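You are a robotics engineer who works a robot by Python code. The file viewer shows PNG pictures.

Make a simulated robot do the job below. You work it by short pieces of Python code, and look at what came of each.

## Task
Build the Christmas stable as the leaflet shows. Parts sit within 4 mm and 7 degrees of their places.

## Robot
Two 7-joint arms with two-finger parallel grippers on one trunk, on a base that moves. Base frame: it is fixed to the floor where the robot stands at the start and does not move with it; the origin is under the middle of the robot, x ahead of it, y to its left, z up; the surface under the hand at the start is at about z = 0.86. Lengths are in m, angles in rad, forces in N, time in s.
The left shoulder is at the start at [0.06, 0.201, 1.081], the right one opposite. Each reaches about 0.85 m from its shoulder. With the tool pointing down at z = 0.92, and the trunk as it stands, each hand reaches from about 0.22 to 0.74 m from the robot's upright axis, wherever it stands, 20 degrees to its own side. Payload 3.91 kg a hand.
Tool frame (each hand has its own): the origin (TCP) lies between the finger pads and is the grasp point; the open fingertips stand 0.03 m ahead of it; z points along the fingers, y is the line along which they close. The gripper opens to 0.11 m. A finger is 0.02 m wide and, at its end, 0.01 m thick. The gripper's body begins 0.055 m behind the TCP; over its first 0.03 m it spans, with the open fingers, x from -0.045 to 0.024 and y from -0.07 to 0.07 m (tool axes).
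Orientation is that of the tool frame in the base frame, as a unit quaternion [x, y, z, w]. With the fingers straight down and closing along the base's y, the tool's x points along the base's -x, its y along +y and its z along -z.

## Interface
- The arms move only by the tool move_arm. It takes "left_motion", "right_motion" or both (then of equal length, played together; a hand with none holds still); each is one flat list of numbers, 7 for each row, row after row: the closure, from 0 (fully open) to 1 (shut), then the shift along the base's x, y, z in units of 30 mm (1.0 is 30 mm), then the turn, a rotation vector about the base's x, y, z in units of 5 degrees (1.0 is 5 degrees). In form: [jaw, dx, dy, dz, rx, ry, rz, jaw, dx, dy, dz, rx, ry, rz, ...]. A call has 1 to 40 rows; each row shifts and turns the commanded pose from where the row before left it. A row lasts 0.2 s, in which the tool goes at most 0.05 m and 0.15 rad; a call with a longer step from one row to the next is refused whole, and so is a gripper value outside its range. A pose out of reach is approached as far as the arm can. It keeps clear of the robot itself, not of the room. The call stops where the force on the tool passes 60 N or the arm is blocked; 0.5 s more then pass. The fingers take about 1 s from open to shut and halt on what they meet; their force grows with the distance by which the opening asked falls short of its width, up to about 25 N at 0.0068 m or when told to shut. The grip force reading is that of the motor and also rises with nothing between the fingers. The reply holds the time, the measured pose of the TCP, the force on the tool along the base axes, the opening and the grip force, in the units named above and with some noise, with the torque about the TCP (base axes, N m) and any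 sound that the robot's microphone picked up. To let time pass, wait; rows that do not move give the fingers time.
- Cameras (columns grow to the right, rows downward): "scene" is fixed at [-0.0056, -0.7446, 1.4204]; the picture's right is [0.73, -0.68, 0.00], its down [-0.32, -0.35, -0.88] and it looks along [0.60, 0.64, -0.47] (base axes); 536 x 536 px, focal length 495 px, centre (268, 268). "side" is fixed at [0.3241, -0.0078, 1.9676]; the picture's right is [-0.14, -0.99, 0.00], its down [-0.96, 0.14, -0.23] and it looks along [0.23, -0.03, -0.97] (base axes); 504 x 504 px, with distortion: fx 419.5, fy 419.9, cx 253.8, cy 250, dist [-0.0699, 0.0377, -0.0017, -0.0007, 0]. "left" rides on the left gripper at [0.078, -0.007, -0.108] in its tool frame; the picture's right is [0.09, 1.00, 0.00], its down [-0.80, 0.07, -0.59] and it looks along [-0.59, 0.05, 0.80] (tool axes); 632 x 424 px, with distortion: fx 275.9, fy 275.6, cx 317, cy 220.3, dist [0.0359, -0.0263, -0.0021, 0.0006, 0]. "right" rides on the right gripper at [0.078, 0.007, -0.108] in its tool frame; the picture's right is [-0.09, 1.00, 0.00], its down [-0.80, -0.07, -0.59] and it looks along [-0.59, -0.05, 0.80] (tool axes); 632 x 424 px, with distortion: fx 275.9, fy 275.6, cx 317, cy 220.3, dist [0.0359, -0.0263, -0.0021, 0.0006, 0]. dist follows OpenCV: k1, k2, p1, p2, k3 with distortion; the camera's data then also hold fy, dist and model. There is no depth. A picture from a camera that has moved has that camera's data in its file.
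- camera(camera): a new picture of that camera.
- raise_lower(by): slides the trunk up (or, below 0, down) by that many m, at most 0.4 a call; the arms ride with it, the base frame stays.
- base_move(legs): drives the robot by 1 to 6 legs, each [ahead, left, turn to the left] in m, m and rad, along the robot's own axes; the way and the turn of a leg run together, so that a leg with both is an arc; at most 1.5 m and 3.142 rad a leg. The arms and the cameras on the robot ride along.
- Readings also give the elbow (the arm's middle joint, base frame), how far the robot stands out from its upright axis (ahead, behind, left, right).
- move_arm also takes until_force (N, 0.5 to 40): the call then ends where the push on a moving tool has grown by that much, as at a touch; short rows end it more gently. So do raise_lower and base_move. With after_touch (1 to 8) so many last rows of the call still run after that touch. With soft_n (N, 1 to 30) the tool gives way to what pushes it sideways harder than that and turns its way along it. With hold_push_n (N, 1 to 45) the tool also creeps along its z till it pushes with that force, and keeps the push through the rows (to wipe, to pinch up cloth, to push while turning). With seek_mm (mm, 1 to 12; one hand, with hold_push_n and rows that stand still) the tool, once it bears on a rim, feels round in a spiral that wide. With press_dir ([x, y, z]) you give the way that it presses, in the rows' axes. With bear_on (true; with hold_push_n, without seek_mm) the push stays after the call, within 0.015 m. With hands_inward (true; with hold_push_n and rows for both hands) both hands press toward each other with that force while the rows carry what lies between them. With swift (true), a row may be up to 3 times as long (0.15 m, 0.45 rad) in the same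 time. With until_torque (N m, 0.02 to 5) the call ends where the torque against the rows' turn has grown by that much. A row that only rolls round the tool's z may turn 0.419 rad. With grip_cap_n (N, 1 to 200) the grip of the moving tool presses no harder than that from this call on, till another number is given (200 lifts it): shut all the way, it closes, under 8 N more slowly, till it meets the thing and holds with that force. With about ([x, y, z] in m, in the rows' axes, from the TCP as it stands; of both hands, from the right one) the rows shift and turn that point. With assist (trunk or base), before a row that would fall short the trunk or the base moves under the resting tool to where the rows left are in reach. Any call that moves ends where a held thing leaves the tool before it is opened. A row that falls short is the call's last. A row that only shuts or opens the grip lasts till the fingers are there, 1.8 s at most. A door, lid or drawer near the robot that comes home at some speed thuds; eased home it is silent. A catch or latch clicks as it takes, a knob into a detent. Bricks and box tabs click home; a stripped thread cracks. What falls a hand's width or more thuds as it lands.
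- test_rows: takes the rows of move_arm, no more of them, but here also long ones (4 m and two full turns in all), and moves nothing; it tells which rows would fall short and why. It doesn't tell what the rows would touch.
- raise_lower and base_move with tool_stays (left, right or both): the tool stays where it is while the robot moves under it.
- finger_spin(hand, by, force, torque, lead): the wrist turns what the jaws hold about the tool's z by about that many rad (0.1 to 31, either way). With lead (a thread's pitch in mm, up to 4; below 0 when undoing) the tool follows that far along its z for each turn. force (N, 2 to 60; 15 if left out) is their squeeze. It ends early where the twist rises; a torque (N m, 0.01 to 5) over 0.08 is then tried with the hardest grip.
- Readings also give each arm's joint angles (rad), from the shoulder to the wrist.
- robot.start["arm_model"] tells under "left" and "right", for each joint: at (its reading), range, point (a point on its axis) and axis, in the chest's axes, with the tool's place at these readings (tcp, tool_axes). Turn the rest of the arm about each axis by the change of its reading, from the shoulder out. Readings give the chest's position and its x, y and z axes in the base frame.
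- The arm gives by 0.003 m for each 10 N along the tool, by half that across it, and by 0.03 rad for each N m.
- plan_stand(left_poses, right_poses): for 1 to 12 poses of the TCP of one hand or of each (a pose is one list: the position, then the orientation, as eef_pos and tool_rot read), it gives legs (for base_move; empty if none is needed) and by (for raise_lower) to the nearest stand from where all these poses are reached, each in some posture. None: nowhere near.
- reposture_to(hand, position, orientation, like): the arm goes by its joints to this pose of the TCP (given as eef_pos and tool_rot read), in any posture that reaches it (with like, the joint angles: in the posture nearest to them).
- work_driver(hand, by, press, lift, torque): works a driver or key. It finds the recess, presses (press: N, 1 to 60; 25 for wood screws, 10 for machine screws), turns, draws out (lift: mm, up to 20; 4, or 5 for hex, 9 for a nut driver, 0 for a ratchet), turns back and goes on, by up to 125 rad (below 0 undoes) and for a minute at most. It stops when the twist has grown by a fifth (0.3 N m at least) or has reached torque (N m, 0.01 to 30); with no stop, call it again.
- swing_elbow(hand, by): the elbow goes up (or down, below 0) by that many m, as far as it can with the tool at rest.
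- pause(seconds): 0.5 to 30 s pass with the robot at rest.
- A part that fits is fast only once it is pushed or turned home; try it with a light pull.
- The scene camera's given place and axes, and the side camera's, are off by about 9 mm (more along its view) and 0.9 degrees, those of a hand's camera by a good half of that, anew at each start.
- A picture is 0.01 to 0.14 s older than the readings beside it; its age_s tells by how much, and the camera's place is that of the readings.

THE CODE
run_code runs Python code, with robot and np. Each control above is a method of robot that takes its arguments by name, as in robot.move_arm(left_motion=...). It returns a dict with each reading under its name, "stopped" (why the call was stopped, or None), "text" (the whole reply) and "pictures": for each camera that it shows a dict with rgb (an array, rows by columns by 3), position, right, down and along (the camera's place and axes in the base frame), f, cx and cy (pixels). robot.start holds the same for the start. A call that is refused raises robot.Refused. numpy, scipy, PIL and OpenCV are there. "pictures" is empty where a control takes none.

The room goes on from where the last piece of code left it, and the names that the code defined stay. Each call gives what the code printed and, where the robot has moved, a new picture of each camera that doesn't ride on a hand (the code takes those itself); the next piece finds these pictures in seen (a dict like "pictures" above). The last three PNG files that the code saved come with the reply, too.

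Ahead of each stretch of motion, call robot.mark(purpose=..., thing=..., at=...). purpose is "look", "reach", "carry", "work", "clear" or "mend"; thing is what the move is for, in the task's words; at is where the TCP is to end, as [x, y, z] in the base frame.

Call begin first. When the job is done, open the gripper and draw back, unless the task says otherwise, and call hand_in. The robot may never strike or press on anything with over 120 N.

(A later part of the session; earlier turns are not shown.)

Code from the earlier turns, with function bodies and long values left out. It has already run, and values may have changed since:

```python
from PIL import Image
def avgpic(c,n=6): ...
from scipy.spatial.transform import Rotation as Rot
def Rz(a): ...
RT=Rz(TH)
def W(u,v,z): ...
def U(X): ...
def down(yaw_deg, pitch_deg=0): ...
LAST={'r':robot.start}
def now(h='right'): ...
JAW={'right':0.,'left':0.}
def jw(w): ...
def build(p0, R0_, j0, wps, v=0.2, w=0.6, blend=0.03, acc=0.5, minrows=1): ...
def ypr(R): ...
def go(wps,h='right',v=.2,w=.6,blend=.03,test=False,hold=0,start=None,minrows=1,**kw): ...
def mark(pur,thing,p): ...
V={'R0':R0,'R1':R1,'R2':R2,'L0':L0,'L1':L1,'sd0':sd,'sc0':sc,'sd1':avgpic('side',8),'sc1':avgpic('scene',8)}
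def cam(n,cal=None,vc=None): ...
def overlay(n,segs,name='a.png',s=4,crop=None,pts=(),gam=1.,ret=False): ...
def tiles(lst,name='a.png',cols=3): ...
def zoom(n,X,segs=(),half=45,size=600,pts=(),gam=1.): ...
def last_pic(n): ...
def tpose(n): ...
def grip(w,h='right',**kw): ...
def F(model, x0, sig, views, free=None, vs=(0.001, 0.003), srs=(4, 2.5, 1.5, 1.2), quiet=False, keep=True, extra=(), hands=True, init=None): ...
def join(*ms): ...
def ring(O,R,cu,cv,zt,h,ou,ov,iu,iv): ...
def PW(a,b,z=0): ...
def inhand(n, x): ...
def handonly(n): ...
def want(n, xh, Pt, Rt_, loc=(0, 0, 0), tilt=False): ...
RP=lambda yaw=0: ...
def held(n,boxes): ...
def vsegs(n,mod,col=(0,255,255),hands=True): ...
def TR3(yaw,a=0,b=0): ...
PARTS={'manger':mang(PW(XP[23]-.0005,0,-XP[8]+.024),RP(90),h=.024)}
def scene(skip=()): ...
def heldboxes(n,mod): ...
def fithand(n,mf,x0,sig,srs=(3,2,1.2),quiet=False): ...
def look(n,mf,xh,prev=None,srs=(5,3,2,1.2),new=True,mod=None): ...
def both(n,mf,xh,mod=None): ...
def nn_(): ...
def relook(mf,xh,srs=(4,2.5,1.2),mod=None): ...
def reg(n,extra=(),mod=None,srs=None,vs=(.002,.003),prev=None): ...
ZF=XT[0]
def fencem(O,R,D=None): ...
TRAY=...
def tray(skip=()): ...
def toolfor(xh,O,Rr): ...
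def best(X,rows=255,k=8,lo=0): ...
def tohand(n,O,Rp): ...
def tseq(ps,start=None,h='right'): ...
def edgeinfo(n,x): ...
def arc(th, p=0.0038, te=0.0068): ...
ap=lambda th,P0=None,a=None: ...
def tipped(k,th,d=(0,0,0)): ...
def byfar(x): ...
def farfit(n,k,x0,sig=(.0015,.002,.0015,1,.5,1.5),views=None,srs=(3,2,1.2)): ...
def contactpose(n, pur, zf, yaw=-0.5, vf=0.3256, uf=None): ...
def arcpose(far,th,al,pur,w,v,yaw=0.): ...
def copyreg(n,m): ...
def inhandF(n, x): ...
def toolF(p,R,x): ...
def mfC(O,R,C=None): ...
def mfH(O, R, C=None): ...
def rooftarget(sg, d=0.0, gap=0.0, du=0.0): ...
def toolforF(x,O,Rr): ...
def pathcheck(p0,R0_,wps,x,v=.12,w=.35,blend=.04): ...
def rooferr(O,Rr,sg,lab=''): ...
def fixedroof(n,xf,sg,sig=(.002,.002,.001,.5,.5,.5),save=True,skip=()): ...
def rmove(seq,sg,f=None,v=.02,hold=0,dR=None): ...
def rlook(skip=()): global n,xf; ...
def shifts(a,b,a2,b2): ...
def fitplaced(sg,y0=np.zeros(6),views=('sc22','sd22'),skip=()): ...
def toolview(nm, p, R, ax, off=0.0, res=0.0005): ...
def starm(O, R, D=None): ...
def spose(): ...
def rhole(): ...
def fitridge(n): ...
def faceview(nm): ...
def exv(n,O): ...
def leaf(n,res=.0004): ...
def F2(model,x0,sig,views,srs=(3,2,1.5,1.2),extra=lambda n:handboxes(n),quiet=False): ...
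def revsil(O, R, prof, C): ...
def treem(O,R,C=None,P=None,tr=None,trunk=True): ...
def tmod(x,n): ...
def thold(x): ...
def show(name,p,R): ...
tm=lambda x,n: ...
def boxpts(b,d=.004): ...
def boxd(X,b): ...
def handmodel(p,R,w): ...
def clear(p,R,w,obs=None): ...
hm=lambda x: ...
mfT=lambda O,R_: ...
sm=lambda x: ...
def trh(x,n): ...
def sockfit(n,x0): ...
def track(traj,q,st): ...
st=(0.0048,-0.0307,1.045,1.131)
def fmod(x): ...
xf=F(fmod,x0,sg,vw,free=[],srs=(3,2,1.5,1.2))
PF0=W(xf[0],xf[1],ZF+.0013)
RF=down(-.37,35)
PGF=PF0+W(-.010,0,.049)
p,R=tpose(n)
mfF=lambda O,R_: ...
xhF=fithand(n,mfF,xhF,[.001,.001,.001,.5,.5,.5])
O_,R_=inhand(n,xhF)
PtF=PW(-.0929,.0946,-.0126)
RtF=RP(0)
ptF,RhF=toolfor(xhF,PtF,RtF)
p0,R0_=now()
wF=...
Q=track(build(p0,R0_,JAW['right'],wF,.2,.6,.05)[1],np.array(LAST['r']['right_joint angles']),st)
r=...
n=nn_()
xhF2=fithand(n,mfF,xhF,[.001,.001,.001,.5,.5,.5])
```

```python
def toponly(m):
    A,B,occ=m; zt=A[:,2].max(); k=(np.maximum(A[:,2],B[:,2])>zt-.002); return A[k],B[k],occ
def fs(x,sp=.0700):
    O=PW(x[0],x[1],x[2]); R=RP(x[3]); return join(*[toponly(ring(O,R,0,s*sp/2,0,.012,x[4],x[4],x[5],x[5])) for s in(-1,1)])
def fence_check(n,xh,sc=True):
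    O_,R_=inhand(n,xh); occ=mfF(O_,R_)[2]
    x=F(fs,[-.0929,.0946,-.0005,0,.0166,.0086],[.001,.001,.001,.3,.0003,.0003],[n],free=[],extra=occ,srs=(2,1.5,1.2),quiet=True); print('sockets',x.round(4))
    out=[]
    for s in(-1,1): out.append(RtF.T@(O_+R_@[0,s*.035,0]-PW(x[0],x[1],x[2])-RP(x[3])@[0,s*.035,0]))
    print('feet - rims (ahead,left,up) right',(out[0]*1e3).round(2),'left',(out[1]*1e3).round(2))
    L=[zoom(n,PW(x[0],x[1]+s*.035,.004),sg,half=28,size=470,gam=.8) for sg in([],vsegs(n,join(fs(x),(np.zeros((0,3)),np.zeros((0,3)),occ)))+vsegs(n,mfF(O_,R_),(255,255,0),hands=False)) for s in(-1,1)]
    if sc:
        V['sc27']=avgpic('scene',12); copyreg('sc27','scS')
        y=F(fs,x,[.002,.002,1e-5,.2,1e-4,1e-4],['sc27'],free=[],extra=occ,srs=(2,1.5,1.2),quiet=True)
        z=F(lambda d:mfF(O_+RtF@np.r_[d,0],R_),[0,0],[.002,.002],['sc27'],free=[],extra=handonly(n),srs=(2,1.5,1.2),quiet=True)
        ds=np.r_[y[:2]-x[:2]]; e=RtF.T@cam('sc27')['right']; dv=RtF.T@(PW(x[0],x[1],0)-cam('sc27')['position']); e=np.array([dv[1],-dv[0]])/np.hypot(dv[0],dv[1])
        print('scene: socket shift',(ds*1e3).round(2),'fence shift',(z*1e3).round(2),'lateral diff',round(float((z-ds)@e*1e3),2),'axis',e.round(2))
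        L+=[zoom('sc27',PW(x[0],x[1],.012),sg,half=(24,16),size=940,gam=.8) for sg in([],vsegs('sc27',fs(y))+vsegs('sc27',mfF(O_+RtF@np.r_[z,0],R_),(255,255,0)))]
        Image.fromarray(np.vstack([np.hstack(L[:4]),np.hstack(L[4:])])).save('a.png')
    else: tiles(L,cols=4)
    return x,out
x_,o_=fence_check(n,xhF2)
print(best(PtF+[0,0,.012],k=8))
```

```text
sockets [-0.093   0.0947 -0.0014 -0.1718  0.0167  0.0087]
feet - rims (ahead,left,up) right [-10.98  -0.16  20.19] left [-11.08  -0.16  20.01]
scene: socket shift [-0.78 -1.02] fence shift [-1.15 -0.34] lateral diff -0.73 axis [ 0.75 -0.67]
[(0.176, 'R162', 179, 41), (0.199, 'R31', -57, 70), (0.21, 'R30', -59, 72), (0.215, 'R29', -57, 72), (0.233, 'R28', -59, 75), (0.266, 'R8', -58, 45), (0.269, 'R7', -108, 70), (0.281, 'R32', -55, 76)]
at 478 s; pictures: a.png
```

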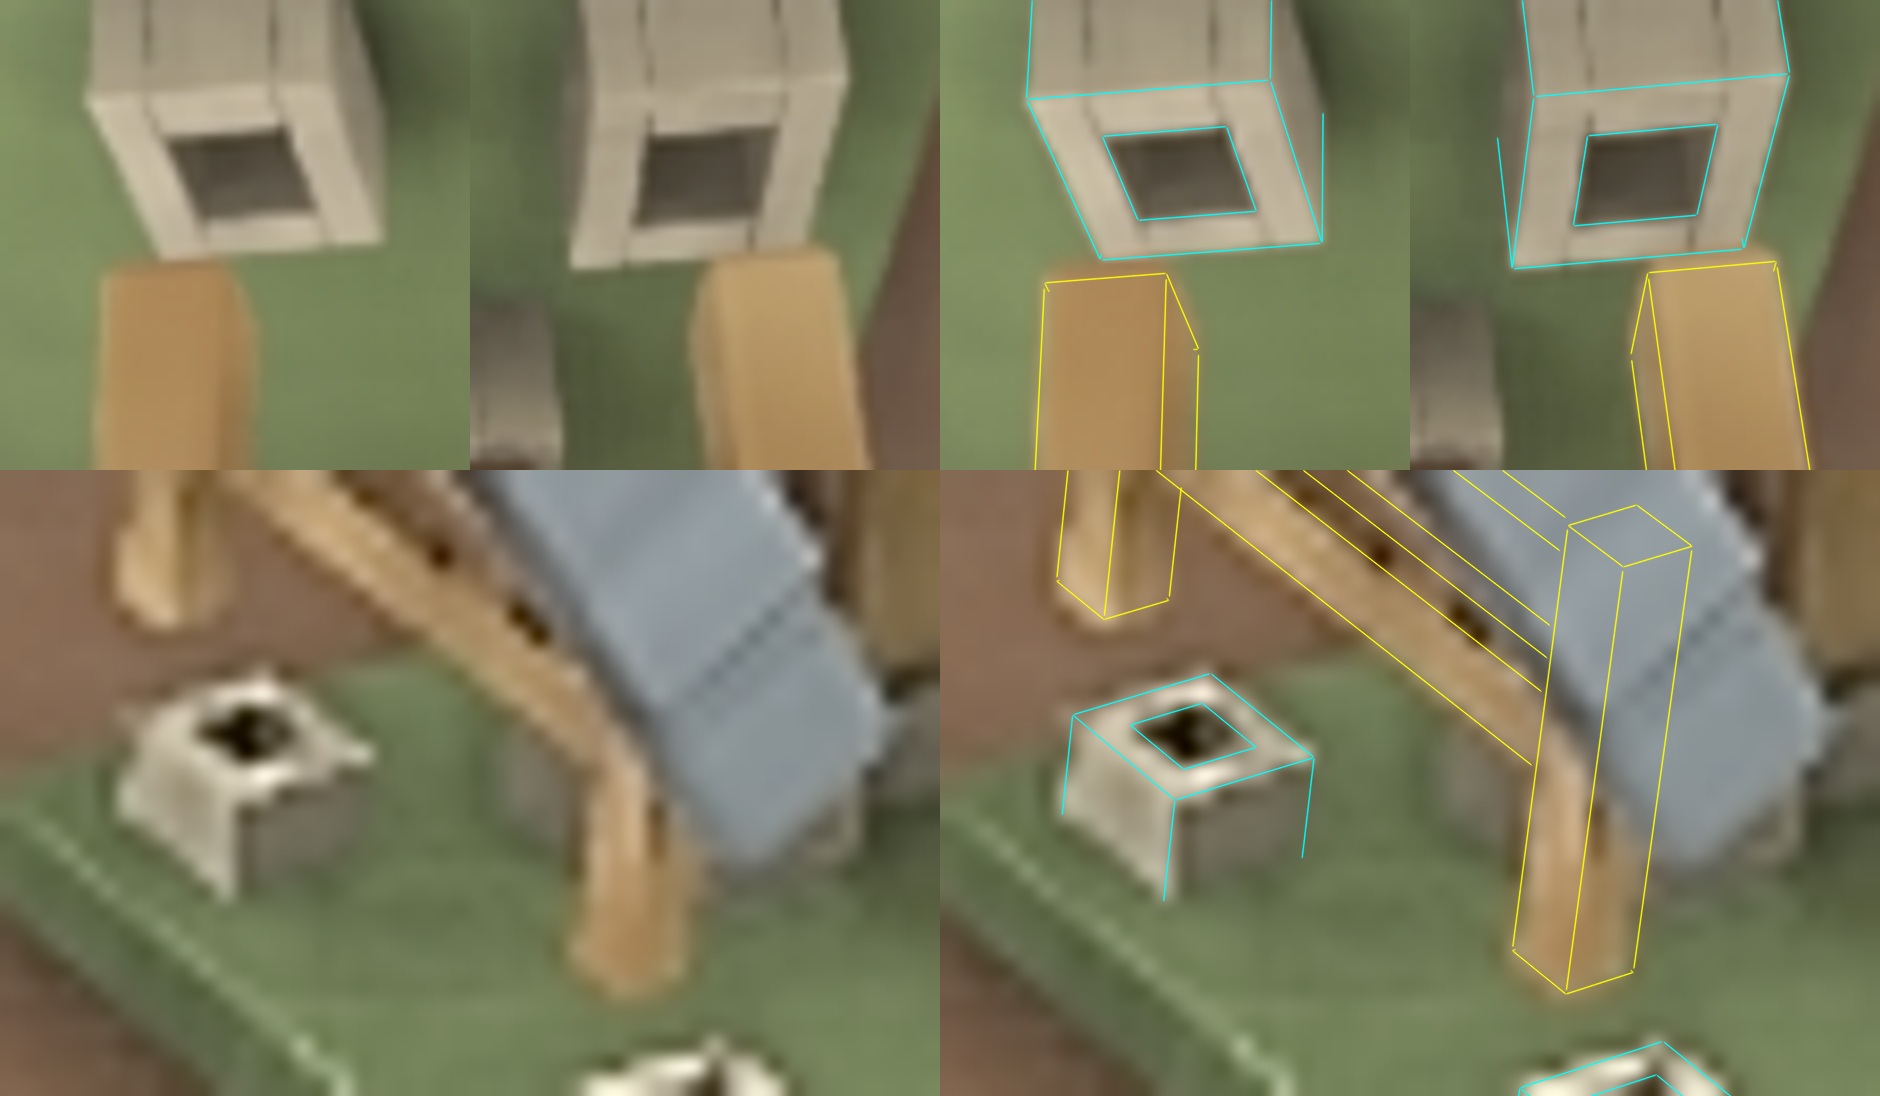

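```python
p,R=tpose(n); d=RtF@np.array([.0112,.00016,0])
r=go([(p+d+[0,0,-.009],R,None),(p+d+[0,0,-.0145],R,None)],v=.04,start=(p,R),hold=2,blend=.008,until_force=3)
n=relook(mfF,xhF2); xhF3=fithand(n,mfF,xhF2,[.001,.001,.001,.3,.3,.3]); x_,o_=fence_check(n,xhF2)
```

```text
t 479.4 uvz [ 0.7252 -0.1078  0.9441] ypr [ 0.9 34.  -0.4] F [-0.4 -0.3 -0.8] T [0.03 0.02 0.  ] w 0.0772 g 23.7 q [ 0.87  0.61 -1.    1.83 -1.32 -0.58  1.43]  
 reg R163 score [0.44, 0.44, 0.43, 0.43] [-1.1 -1.3  1.3] [ 0.    0.22 -0.06]
fit [ 0.021   0.0002  0.0451 -0.1169 33.5898 -0.0032] 
 +- [0.0001 0.     0.0001 0.1294 0.2021 0.1509]
 n 389 med 0.35 inl 0.67
sockets [-0.0926  0.0946 -0.0015 -0.2672  0.0167  0.0089]
feet - rims (ahead,left,up) right [-1.38 -0.51  7.09] left [-1.58 -0.51  6.84]
scene: socket shift [-1.03 -0.95] fence shift [-0.81  0.12] lateral diff -0.54 axis [ 0.75 -0.67]
at 479 s; pictures: scene, side, a.png
```

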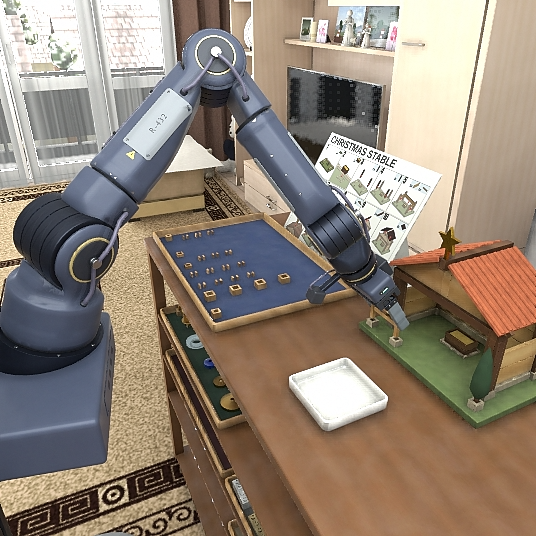

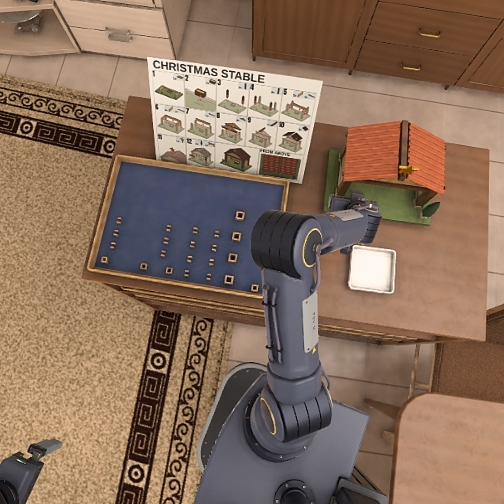

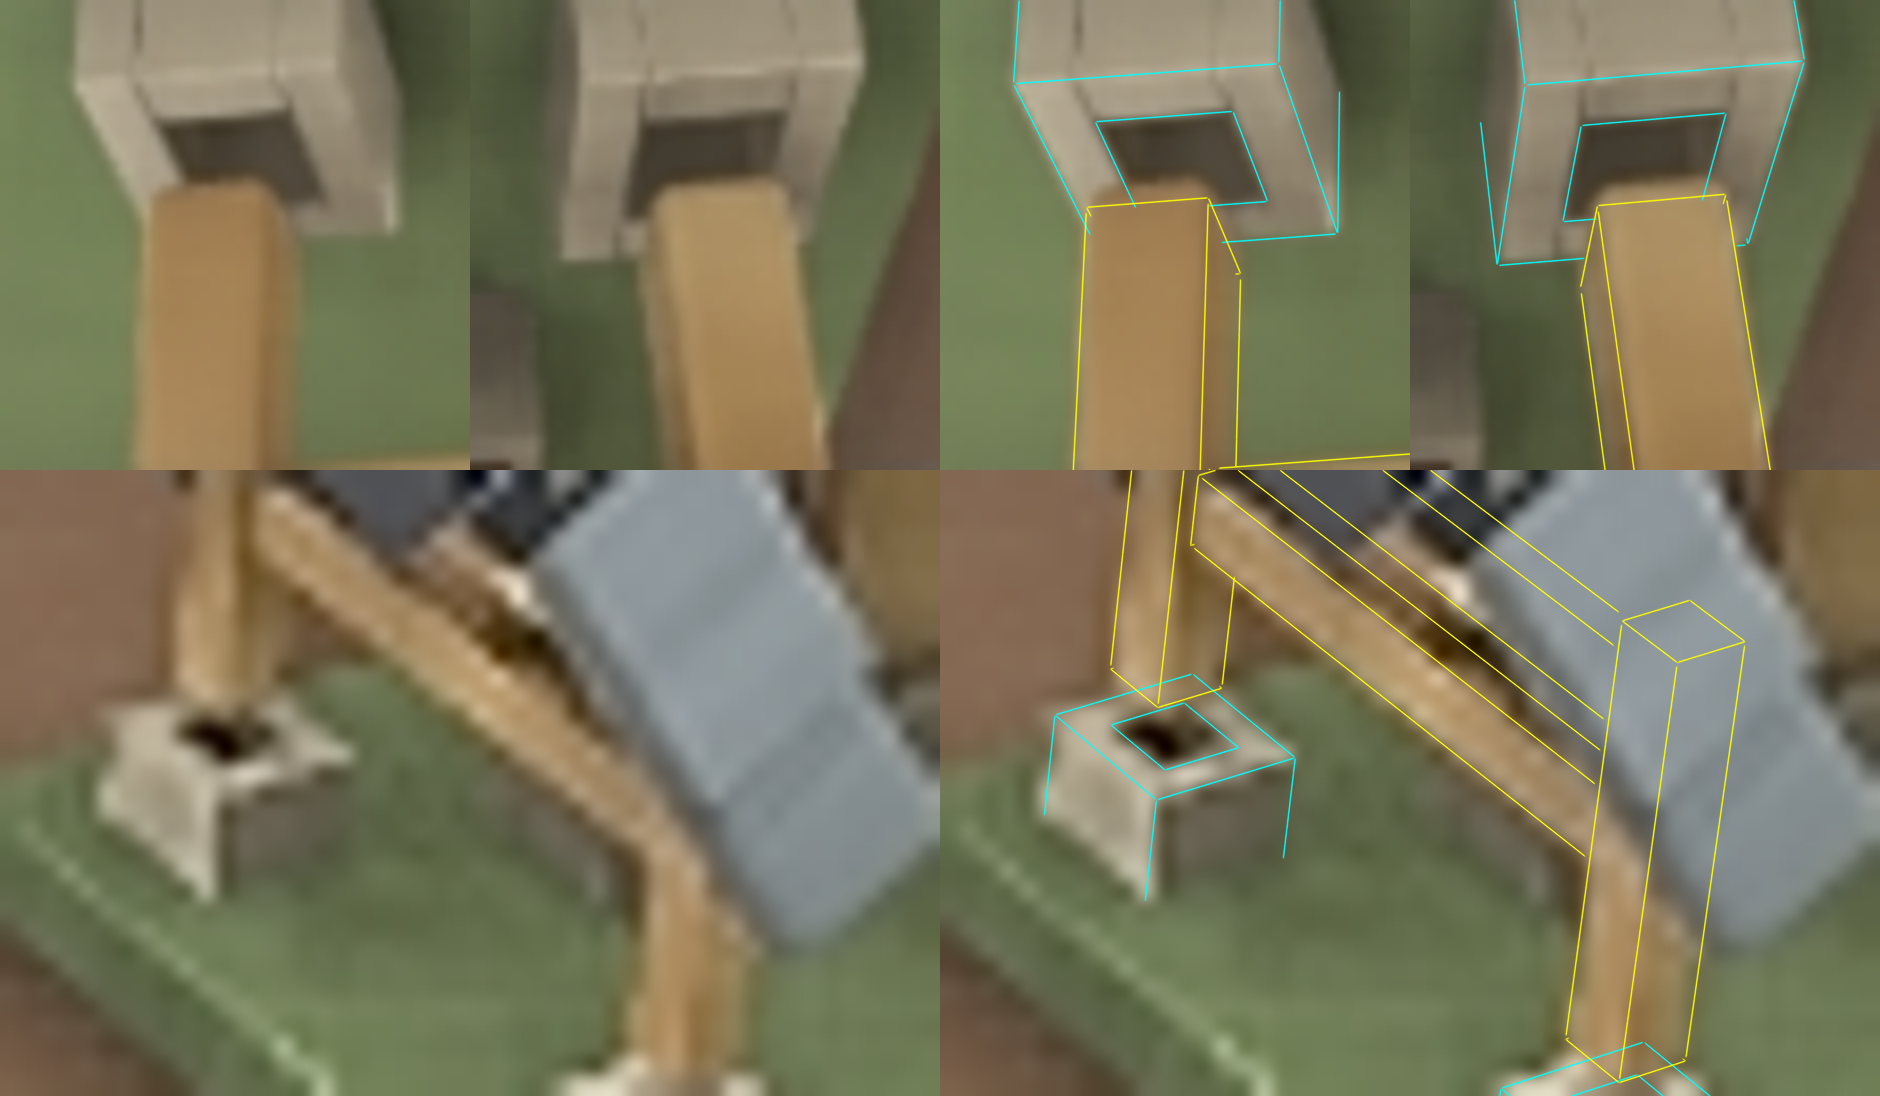

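```python
p,R=tpose(n); d=RtF@np.array([.0016,.0004,0])
r=go([(p+d+[0,0,-.002],R,None),(p+d+[0,0,-.0036],R,None)],v=.007,start=(p,R),blend=.0005,until_force=1.6)
n=relook(mfF,xhF2); x_,o_=fence_check(n,xhF2)
```

```text
t 481.0 uvz [ 0.7267 -0.1073  0.9391] ypr [ 1.  33.9 -0.4] F [-0.5  0.2 -0.1] T [ 0.   -0.01  0.  ] w 0.0772 g 23.8 q [ 0.87  0.63 -0.99  1.82 -1.31 -0.58  1.43]  
 reg R164 score [0.44, 0.44, 0.44, 0.39] [-1.2 -1.6  2.2] [ 0.15 -0.23 -0.12]
sockets [-0.0926  0.0946 -0.0017 -0.3216  0.0167  0.0088]
feet - rims (ahead,left,up) right [ 0.35 -0.21  3.15] left [ 0.07 -0.21  3.05]
scene: socket shift [-0.81 -0.67] fence shift [-0.95  0.48] lateral diff -0.88 axis [ 0.75 -0.67]
at 481 s; pictures: scene, side, a.png
```

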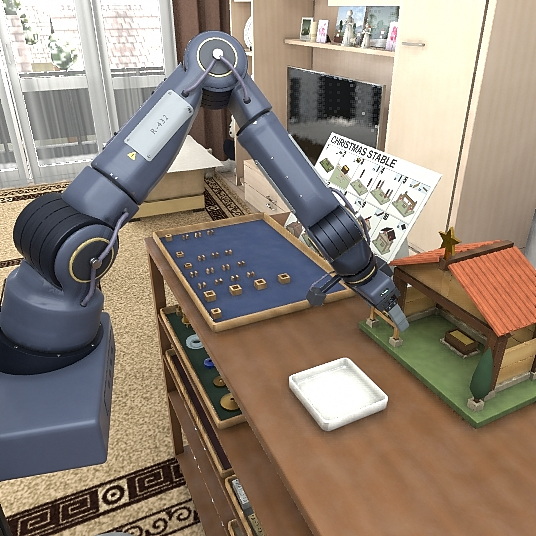

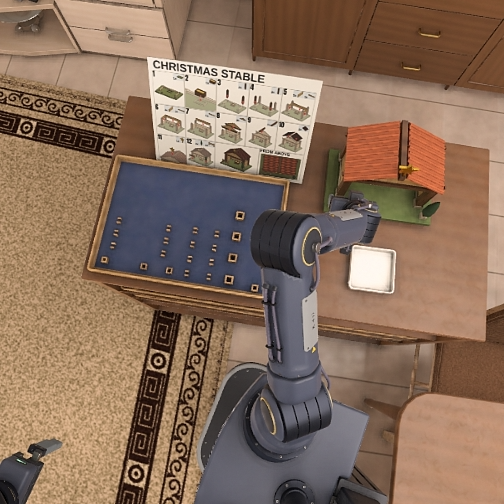

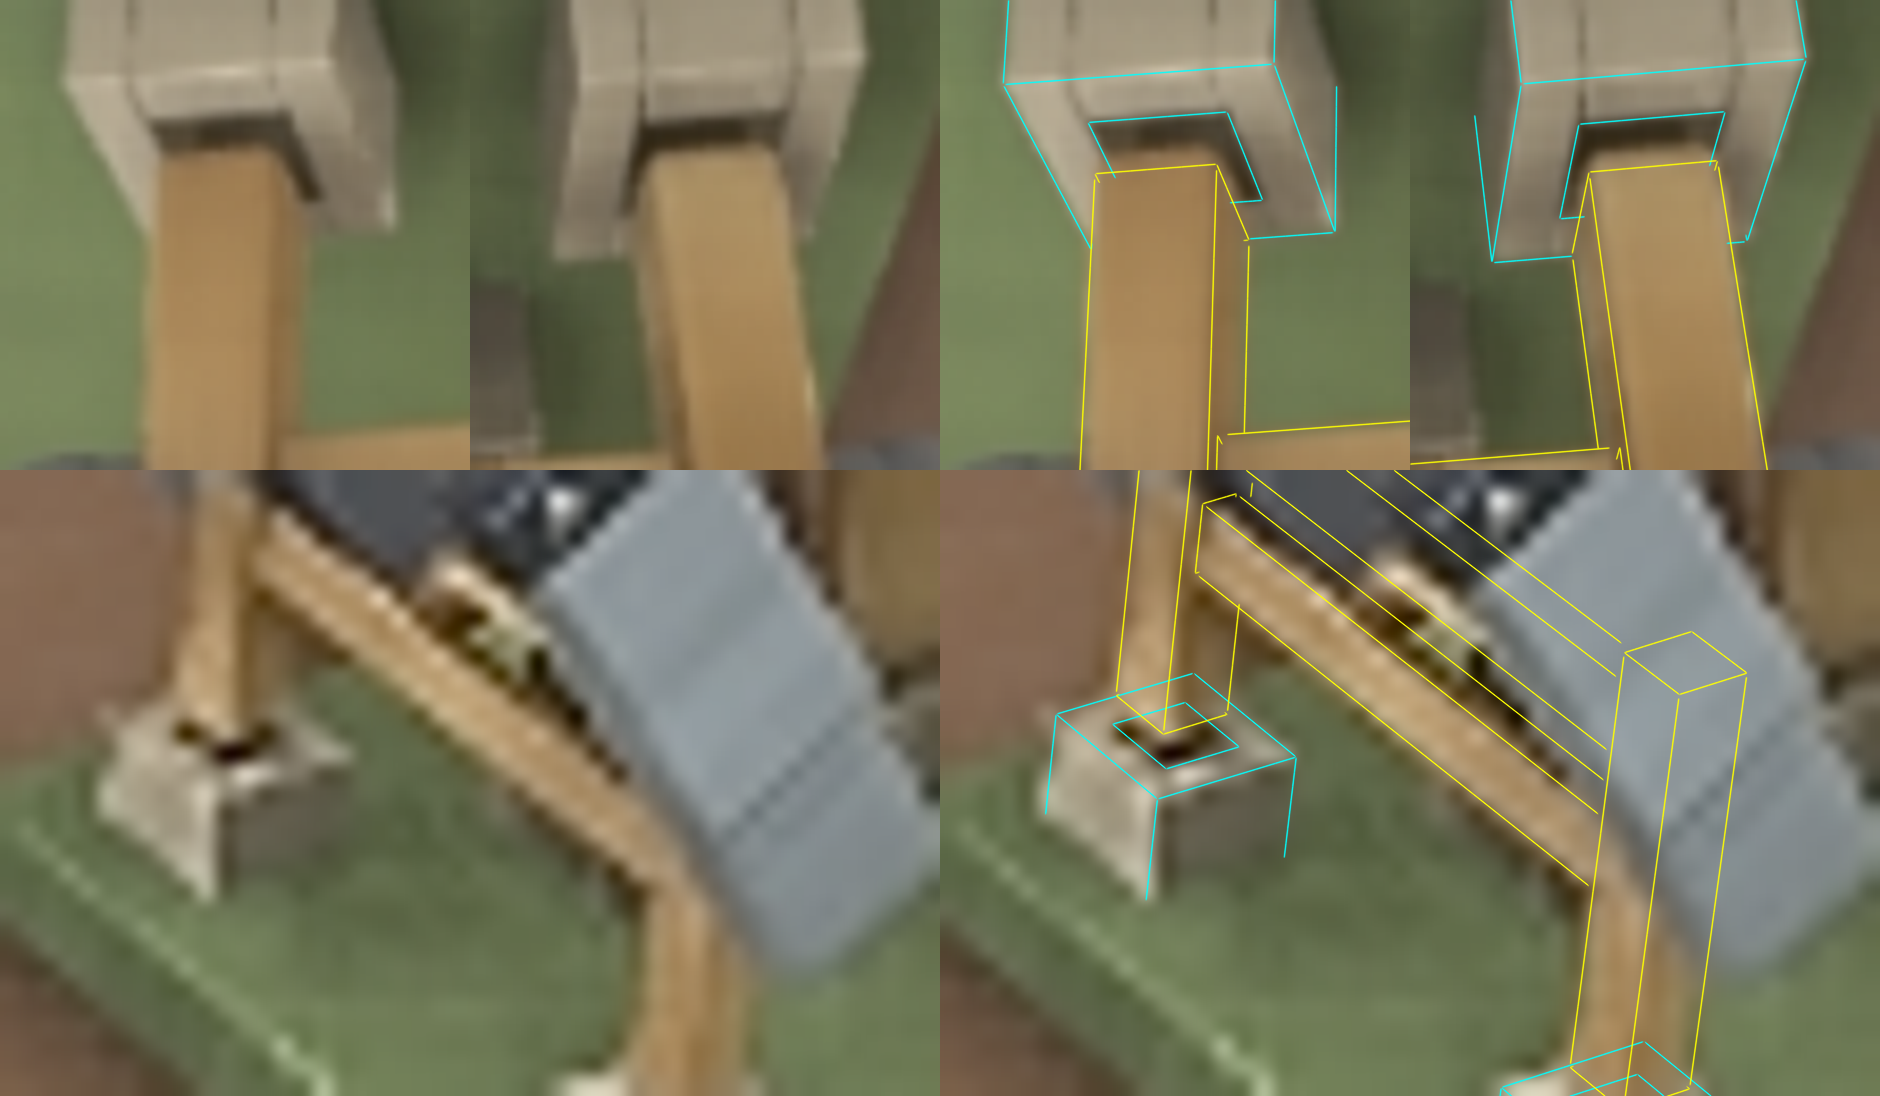

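```python
p,R=tpose(n); d=RtF@np.array([.0002,.00015,0])
r=go([(p+d+[0,0,-.001],R,None),(p+d+[0,0,-.0165],R,None)],v=.007,start=(p,R),blend=.0003,until_force=3)
n=relook(mfF,xhF2); x_,o_=fence_check(n,xhF2)
```

```text
t 482.6 uvz [ 0.727  -0.107   0.9376] ypr [ 1.  34.1 -0.3] F [-0.9  0.5  0.3] T [-0.01  0.04  0.04] w 0.0772 g 23.4 q [ 0.87  0.63 -0.99  1.82 -1.31 -0.58  1.42] STOP stopped in row 5 (right hand): the force on the tool changed by as much as  
 reg R165 score [0.45, 0.45, 0.45, 0.4] [-0.9 -1.3  1.8] [ 0.12 -0.02 -0.  ]
sockets [-0.0925  0.0946 -0.0013  0.049   0.0167  0.0086]
feet - rims (ahead,left,up) right [0.69 0.51 0.86] left [0.68 0.51 0.89]
scene: socket shift [-1.42 -1.33] fence shift [-0.71 -0.07] lateral diff -0.31 axis [ 0.75 -0.67]
at 483 s; pictures: scene, side, a.png
```

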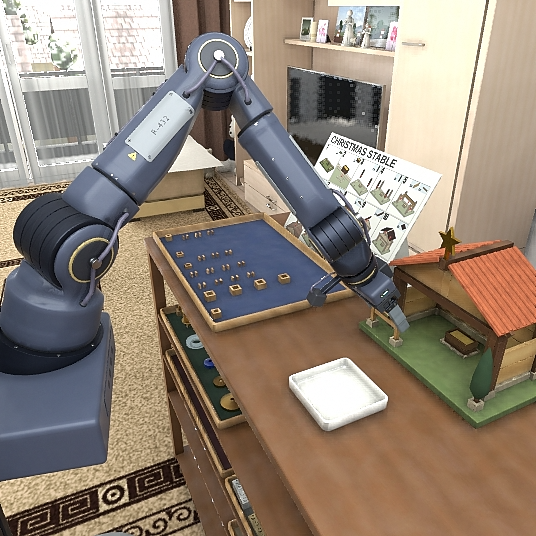

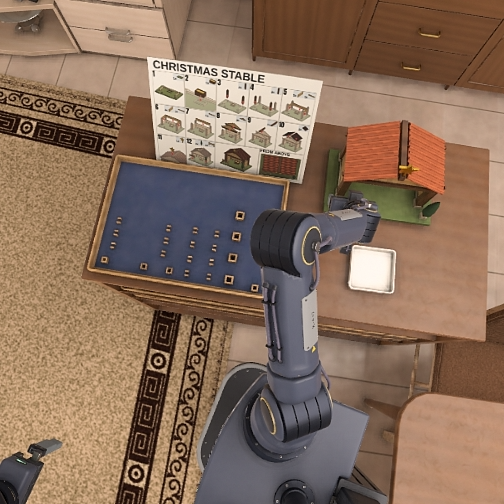

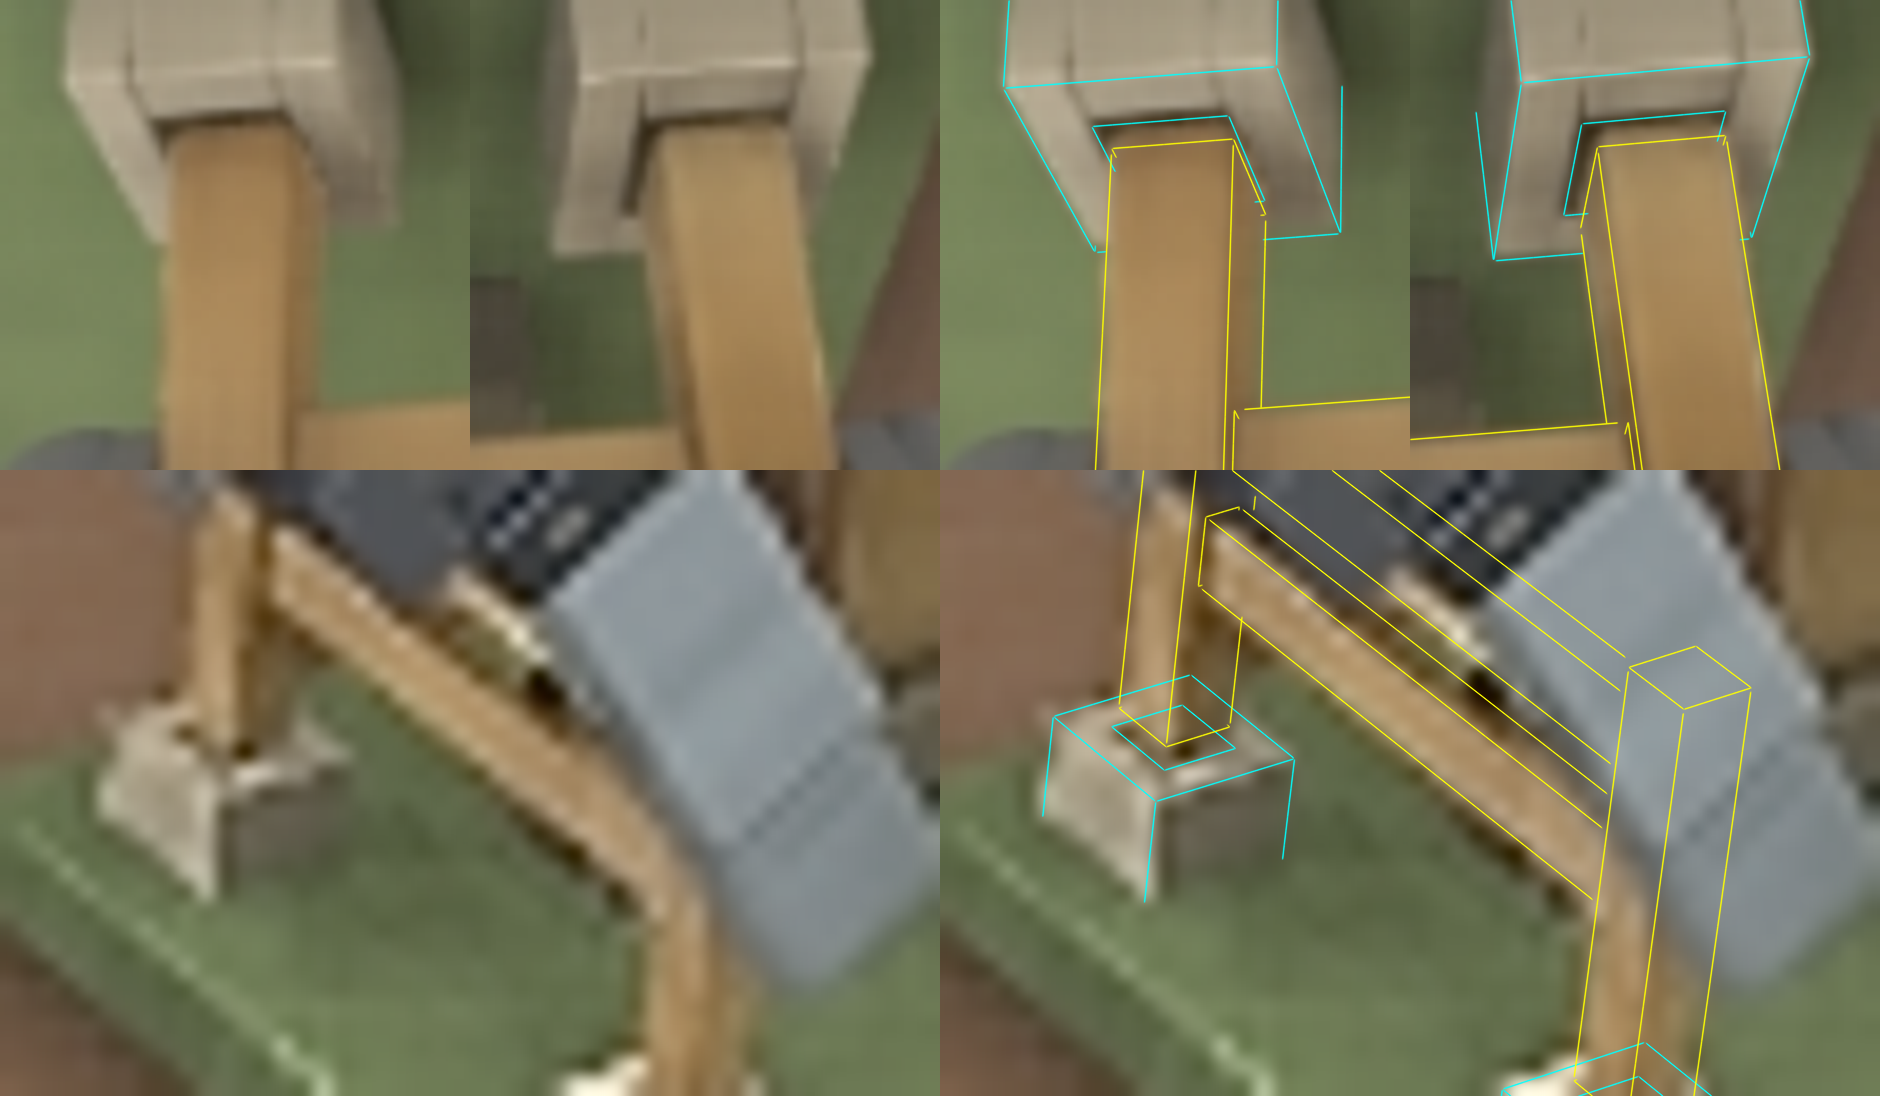

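```python
p,R=tpose(n); d=RtF@np.array([-.0007,-.0004,0])
r=go([(p+d,R,None),(p+d+[0,0,-.0145],R,None)],v=.006,start=(p,R),blend=.0002,until_force=3.5)
n=relook(mfF,xhF2); x_,o_=fence_check(n,xhF2)
```

```text
t 485.7 uvz [ 0.7271 -0.1075  0.9268] ypr [ 0.8 34.  -0.2] F [ 0.4 -0.9  1.7] T [0.04 0.03 0.01] w 0.0772 g 23.6 q [ 0.89  0.66 -0.97  1.81 -1.25 -0.59  1.38] STOP stopped in row 13 (right hand): the force on the tool changed by as much as 
 reg R166 score [0.42, 0.42, 0.38, 0.35] [-1.1 -1.3  1.5] [-0.06  0.23 -0.03]
sockets [-0.0927  0.0946 -0.0012 -0.0041  0.0166  0.0086]
feet - rims (ahead,left,up) right [  0.51  -0.22 -10.3 ] left [  0.59  -0.22 -10.44]
scene: socket shift [-0.56 -0.85] fence shift [-1.14 -0.16] lateral diff -0.89 axis [ 0.75 -0.67]
at 486 s; pictures: scene, side, a.png
```

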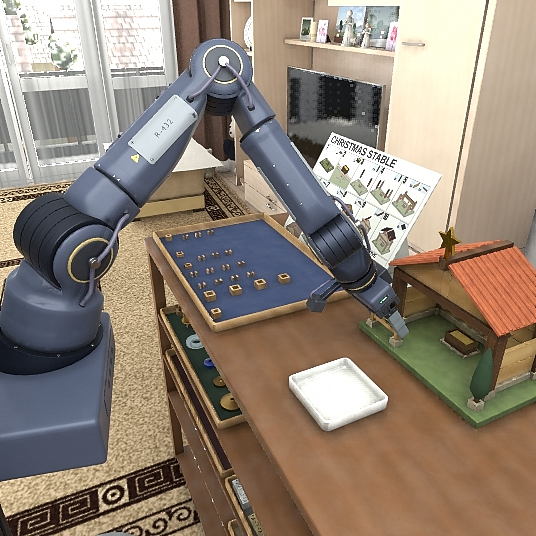

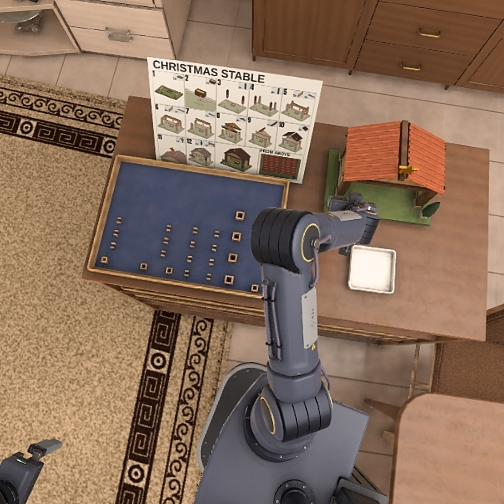

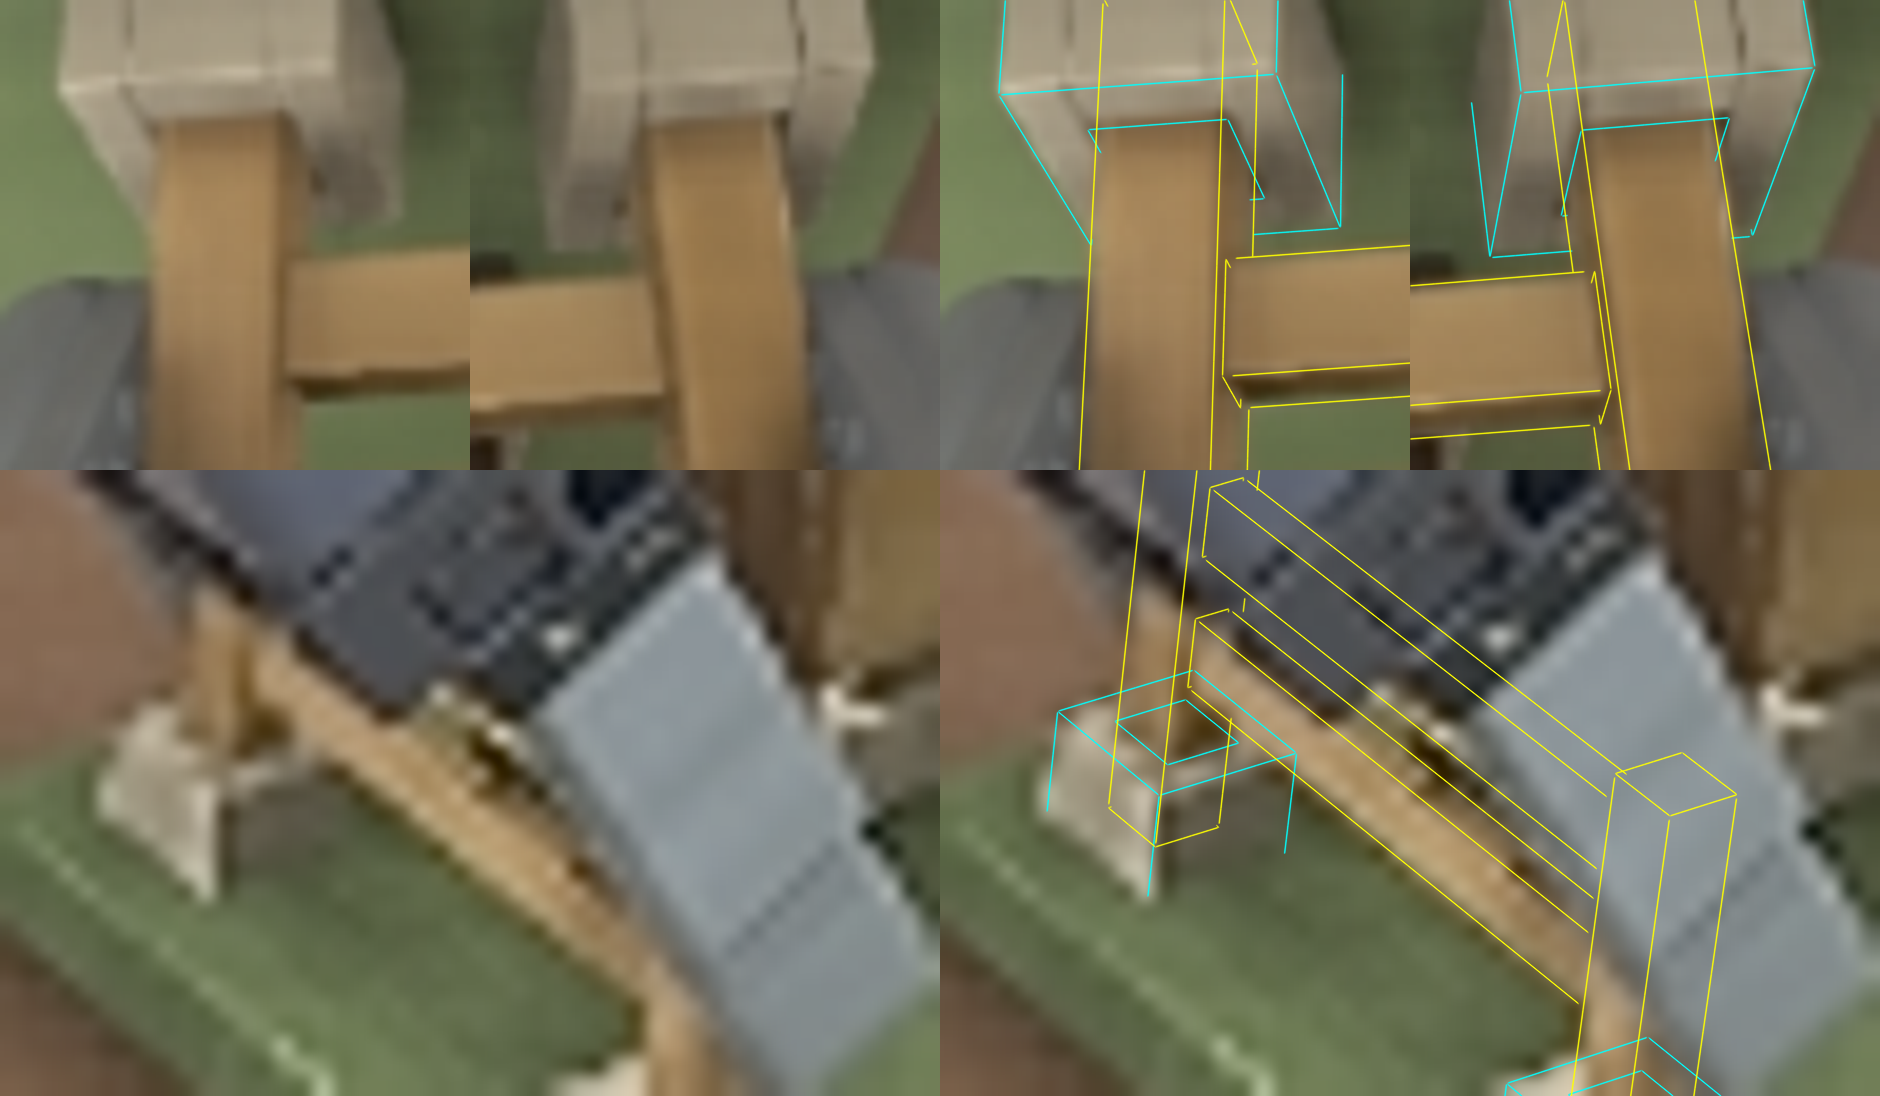

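```python
p0,R0_=now(); pe=W(.615,-.10,1.06); Re=down(0,44); mark('clear','fence',pe)
r=grip(.094)
wE=[(p0-.06*R0_[:,2],R0_,None),(pe,Re,jw(.11))]
go(wE,v=.15,test=True)
r=go(wE,v=.15,blend=.02,hold=2)
PARTS['fence']=mfF(PW(-.0927,.0946,-.0115),RP(0))
n=nn_(); last_pic(n); reg(n)
Image.fromarray(np.array(Image.fromarray(V[n]['rgb'][:290]).resize((1896,870),Image.BICUBIC))[::-1,::-1]).save('b.png')
Image.fromarray(overlay(n,vsegs(n,scene()),s=3,gam=.7,ret=True)[::-1,::-1]).save('a.png')
```

```text
t 486.6 uvz [ 0.7266 -0.1075  0.9266] ypr [ 0.8 34.  -0.1] F [-0.6  1.  -0.2] T [-0.02 -0.01  0.  ] w 0.0939 g 0.1 q [ 0.89  0.66 -0.97  1.81 -1.26 -0.59  1.39]  
9 every row is in reach
t 489.6 uvz [ 0.6142 -0.1008  1.0617] ypr [ 0.4 44.2 -0.3] F [-0.2 -0.5 -0.4] T [-0.02  0.   -0.01] w 0.1099 g 0.2 q [ 0.67 -0.18 -0.94  2.28 -0.78 -0.17  0.46]  
 reg R167 score [0.43, 0.43, 0.42, 0.42] [ 1.8  0.3 -2. ] [-0.02 -0.02 -0.45]
at 490 s; pictures: scene, side, b.png, a.png
```

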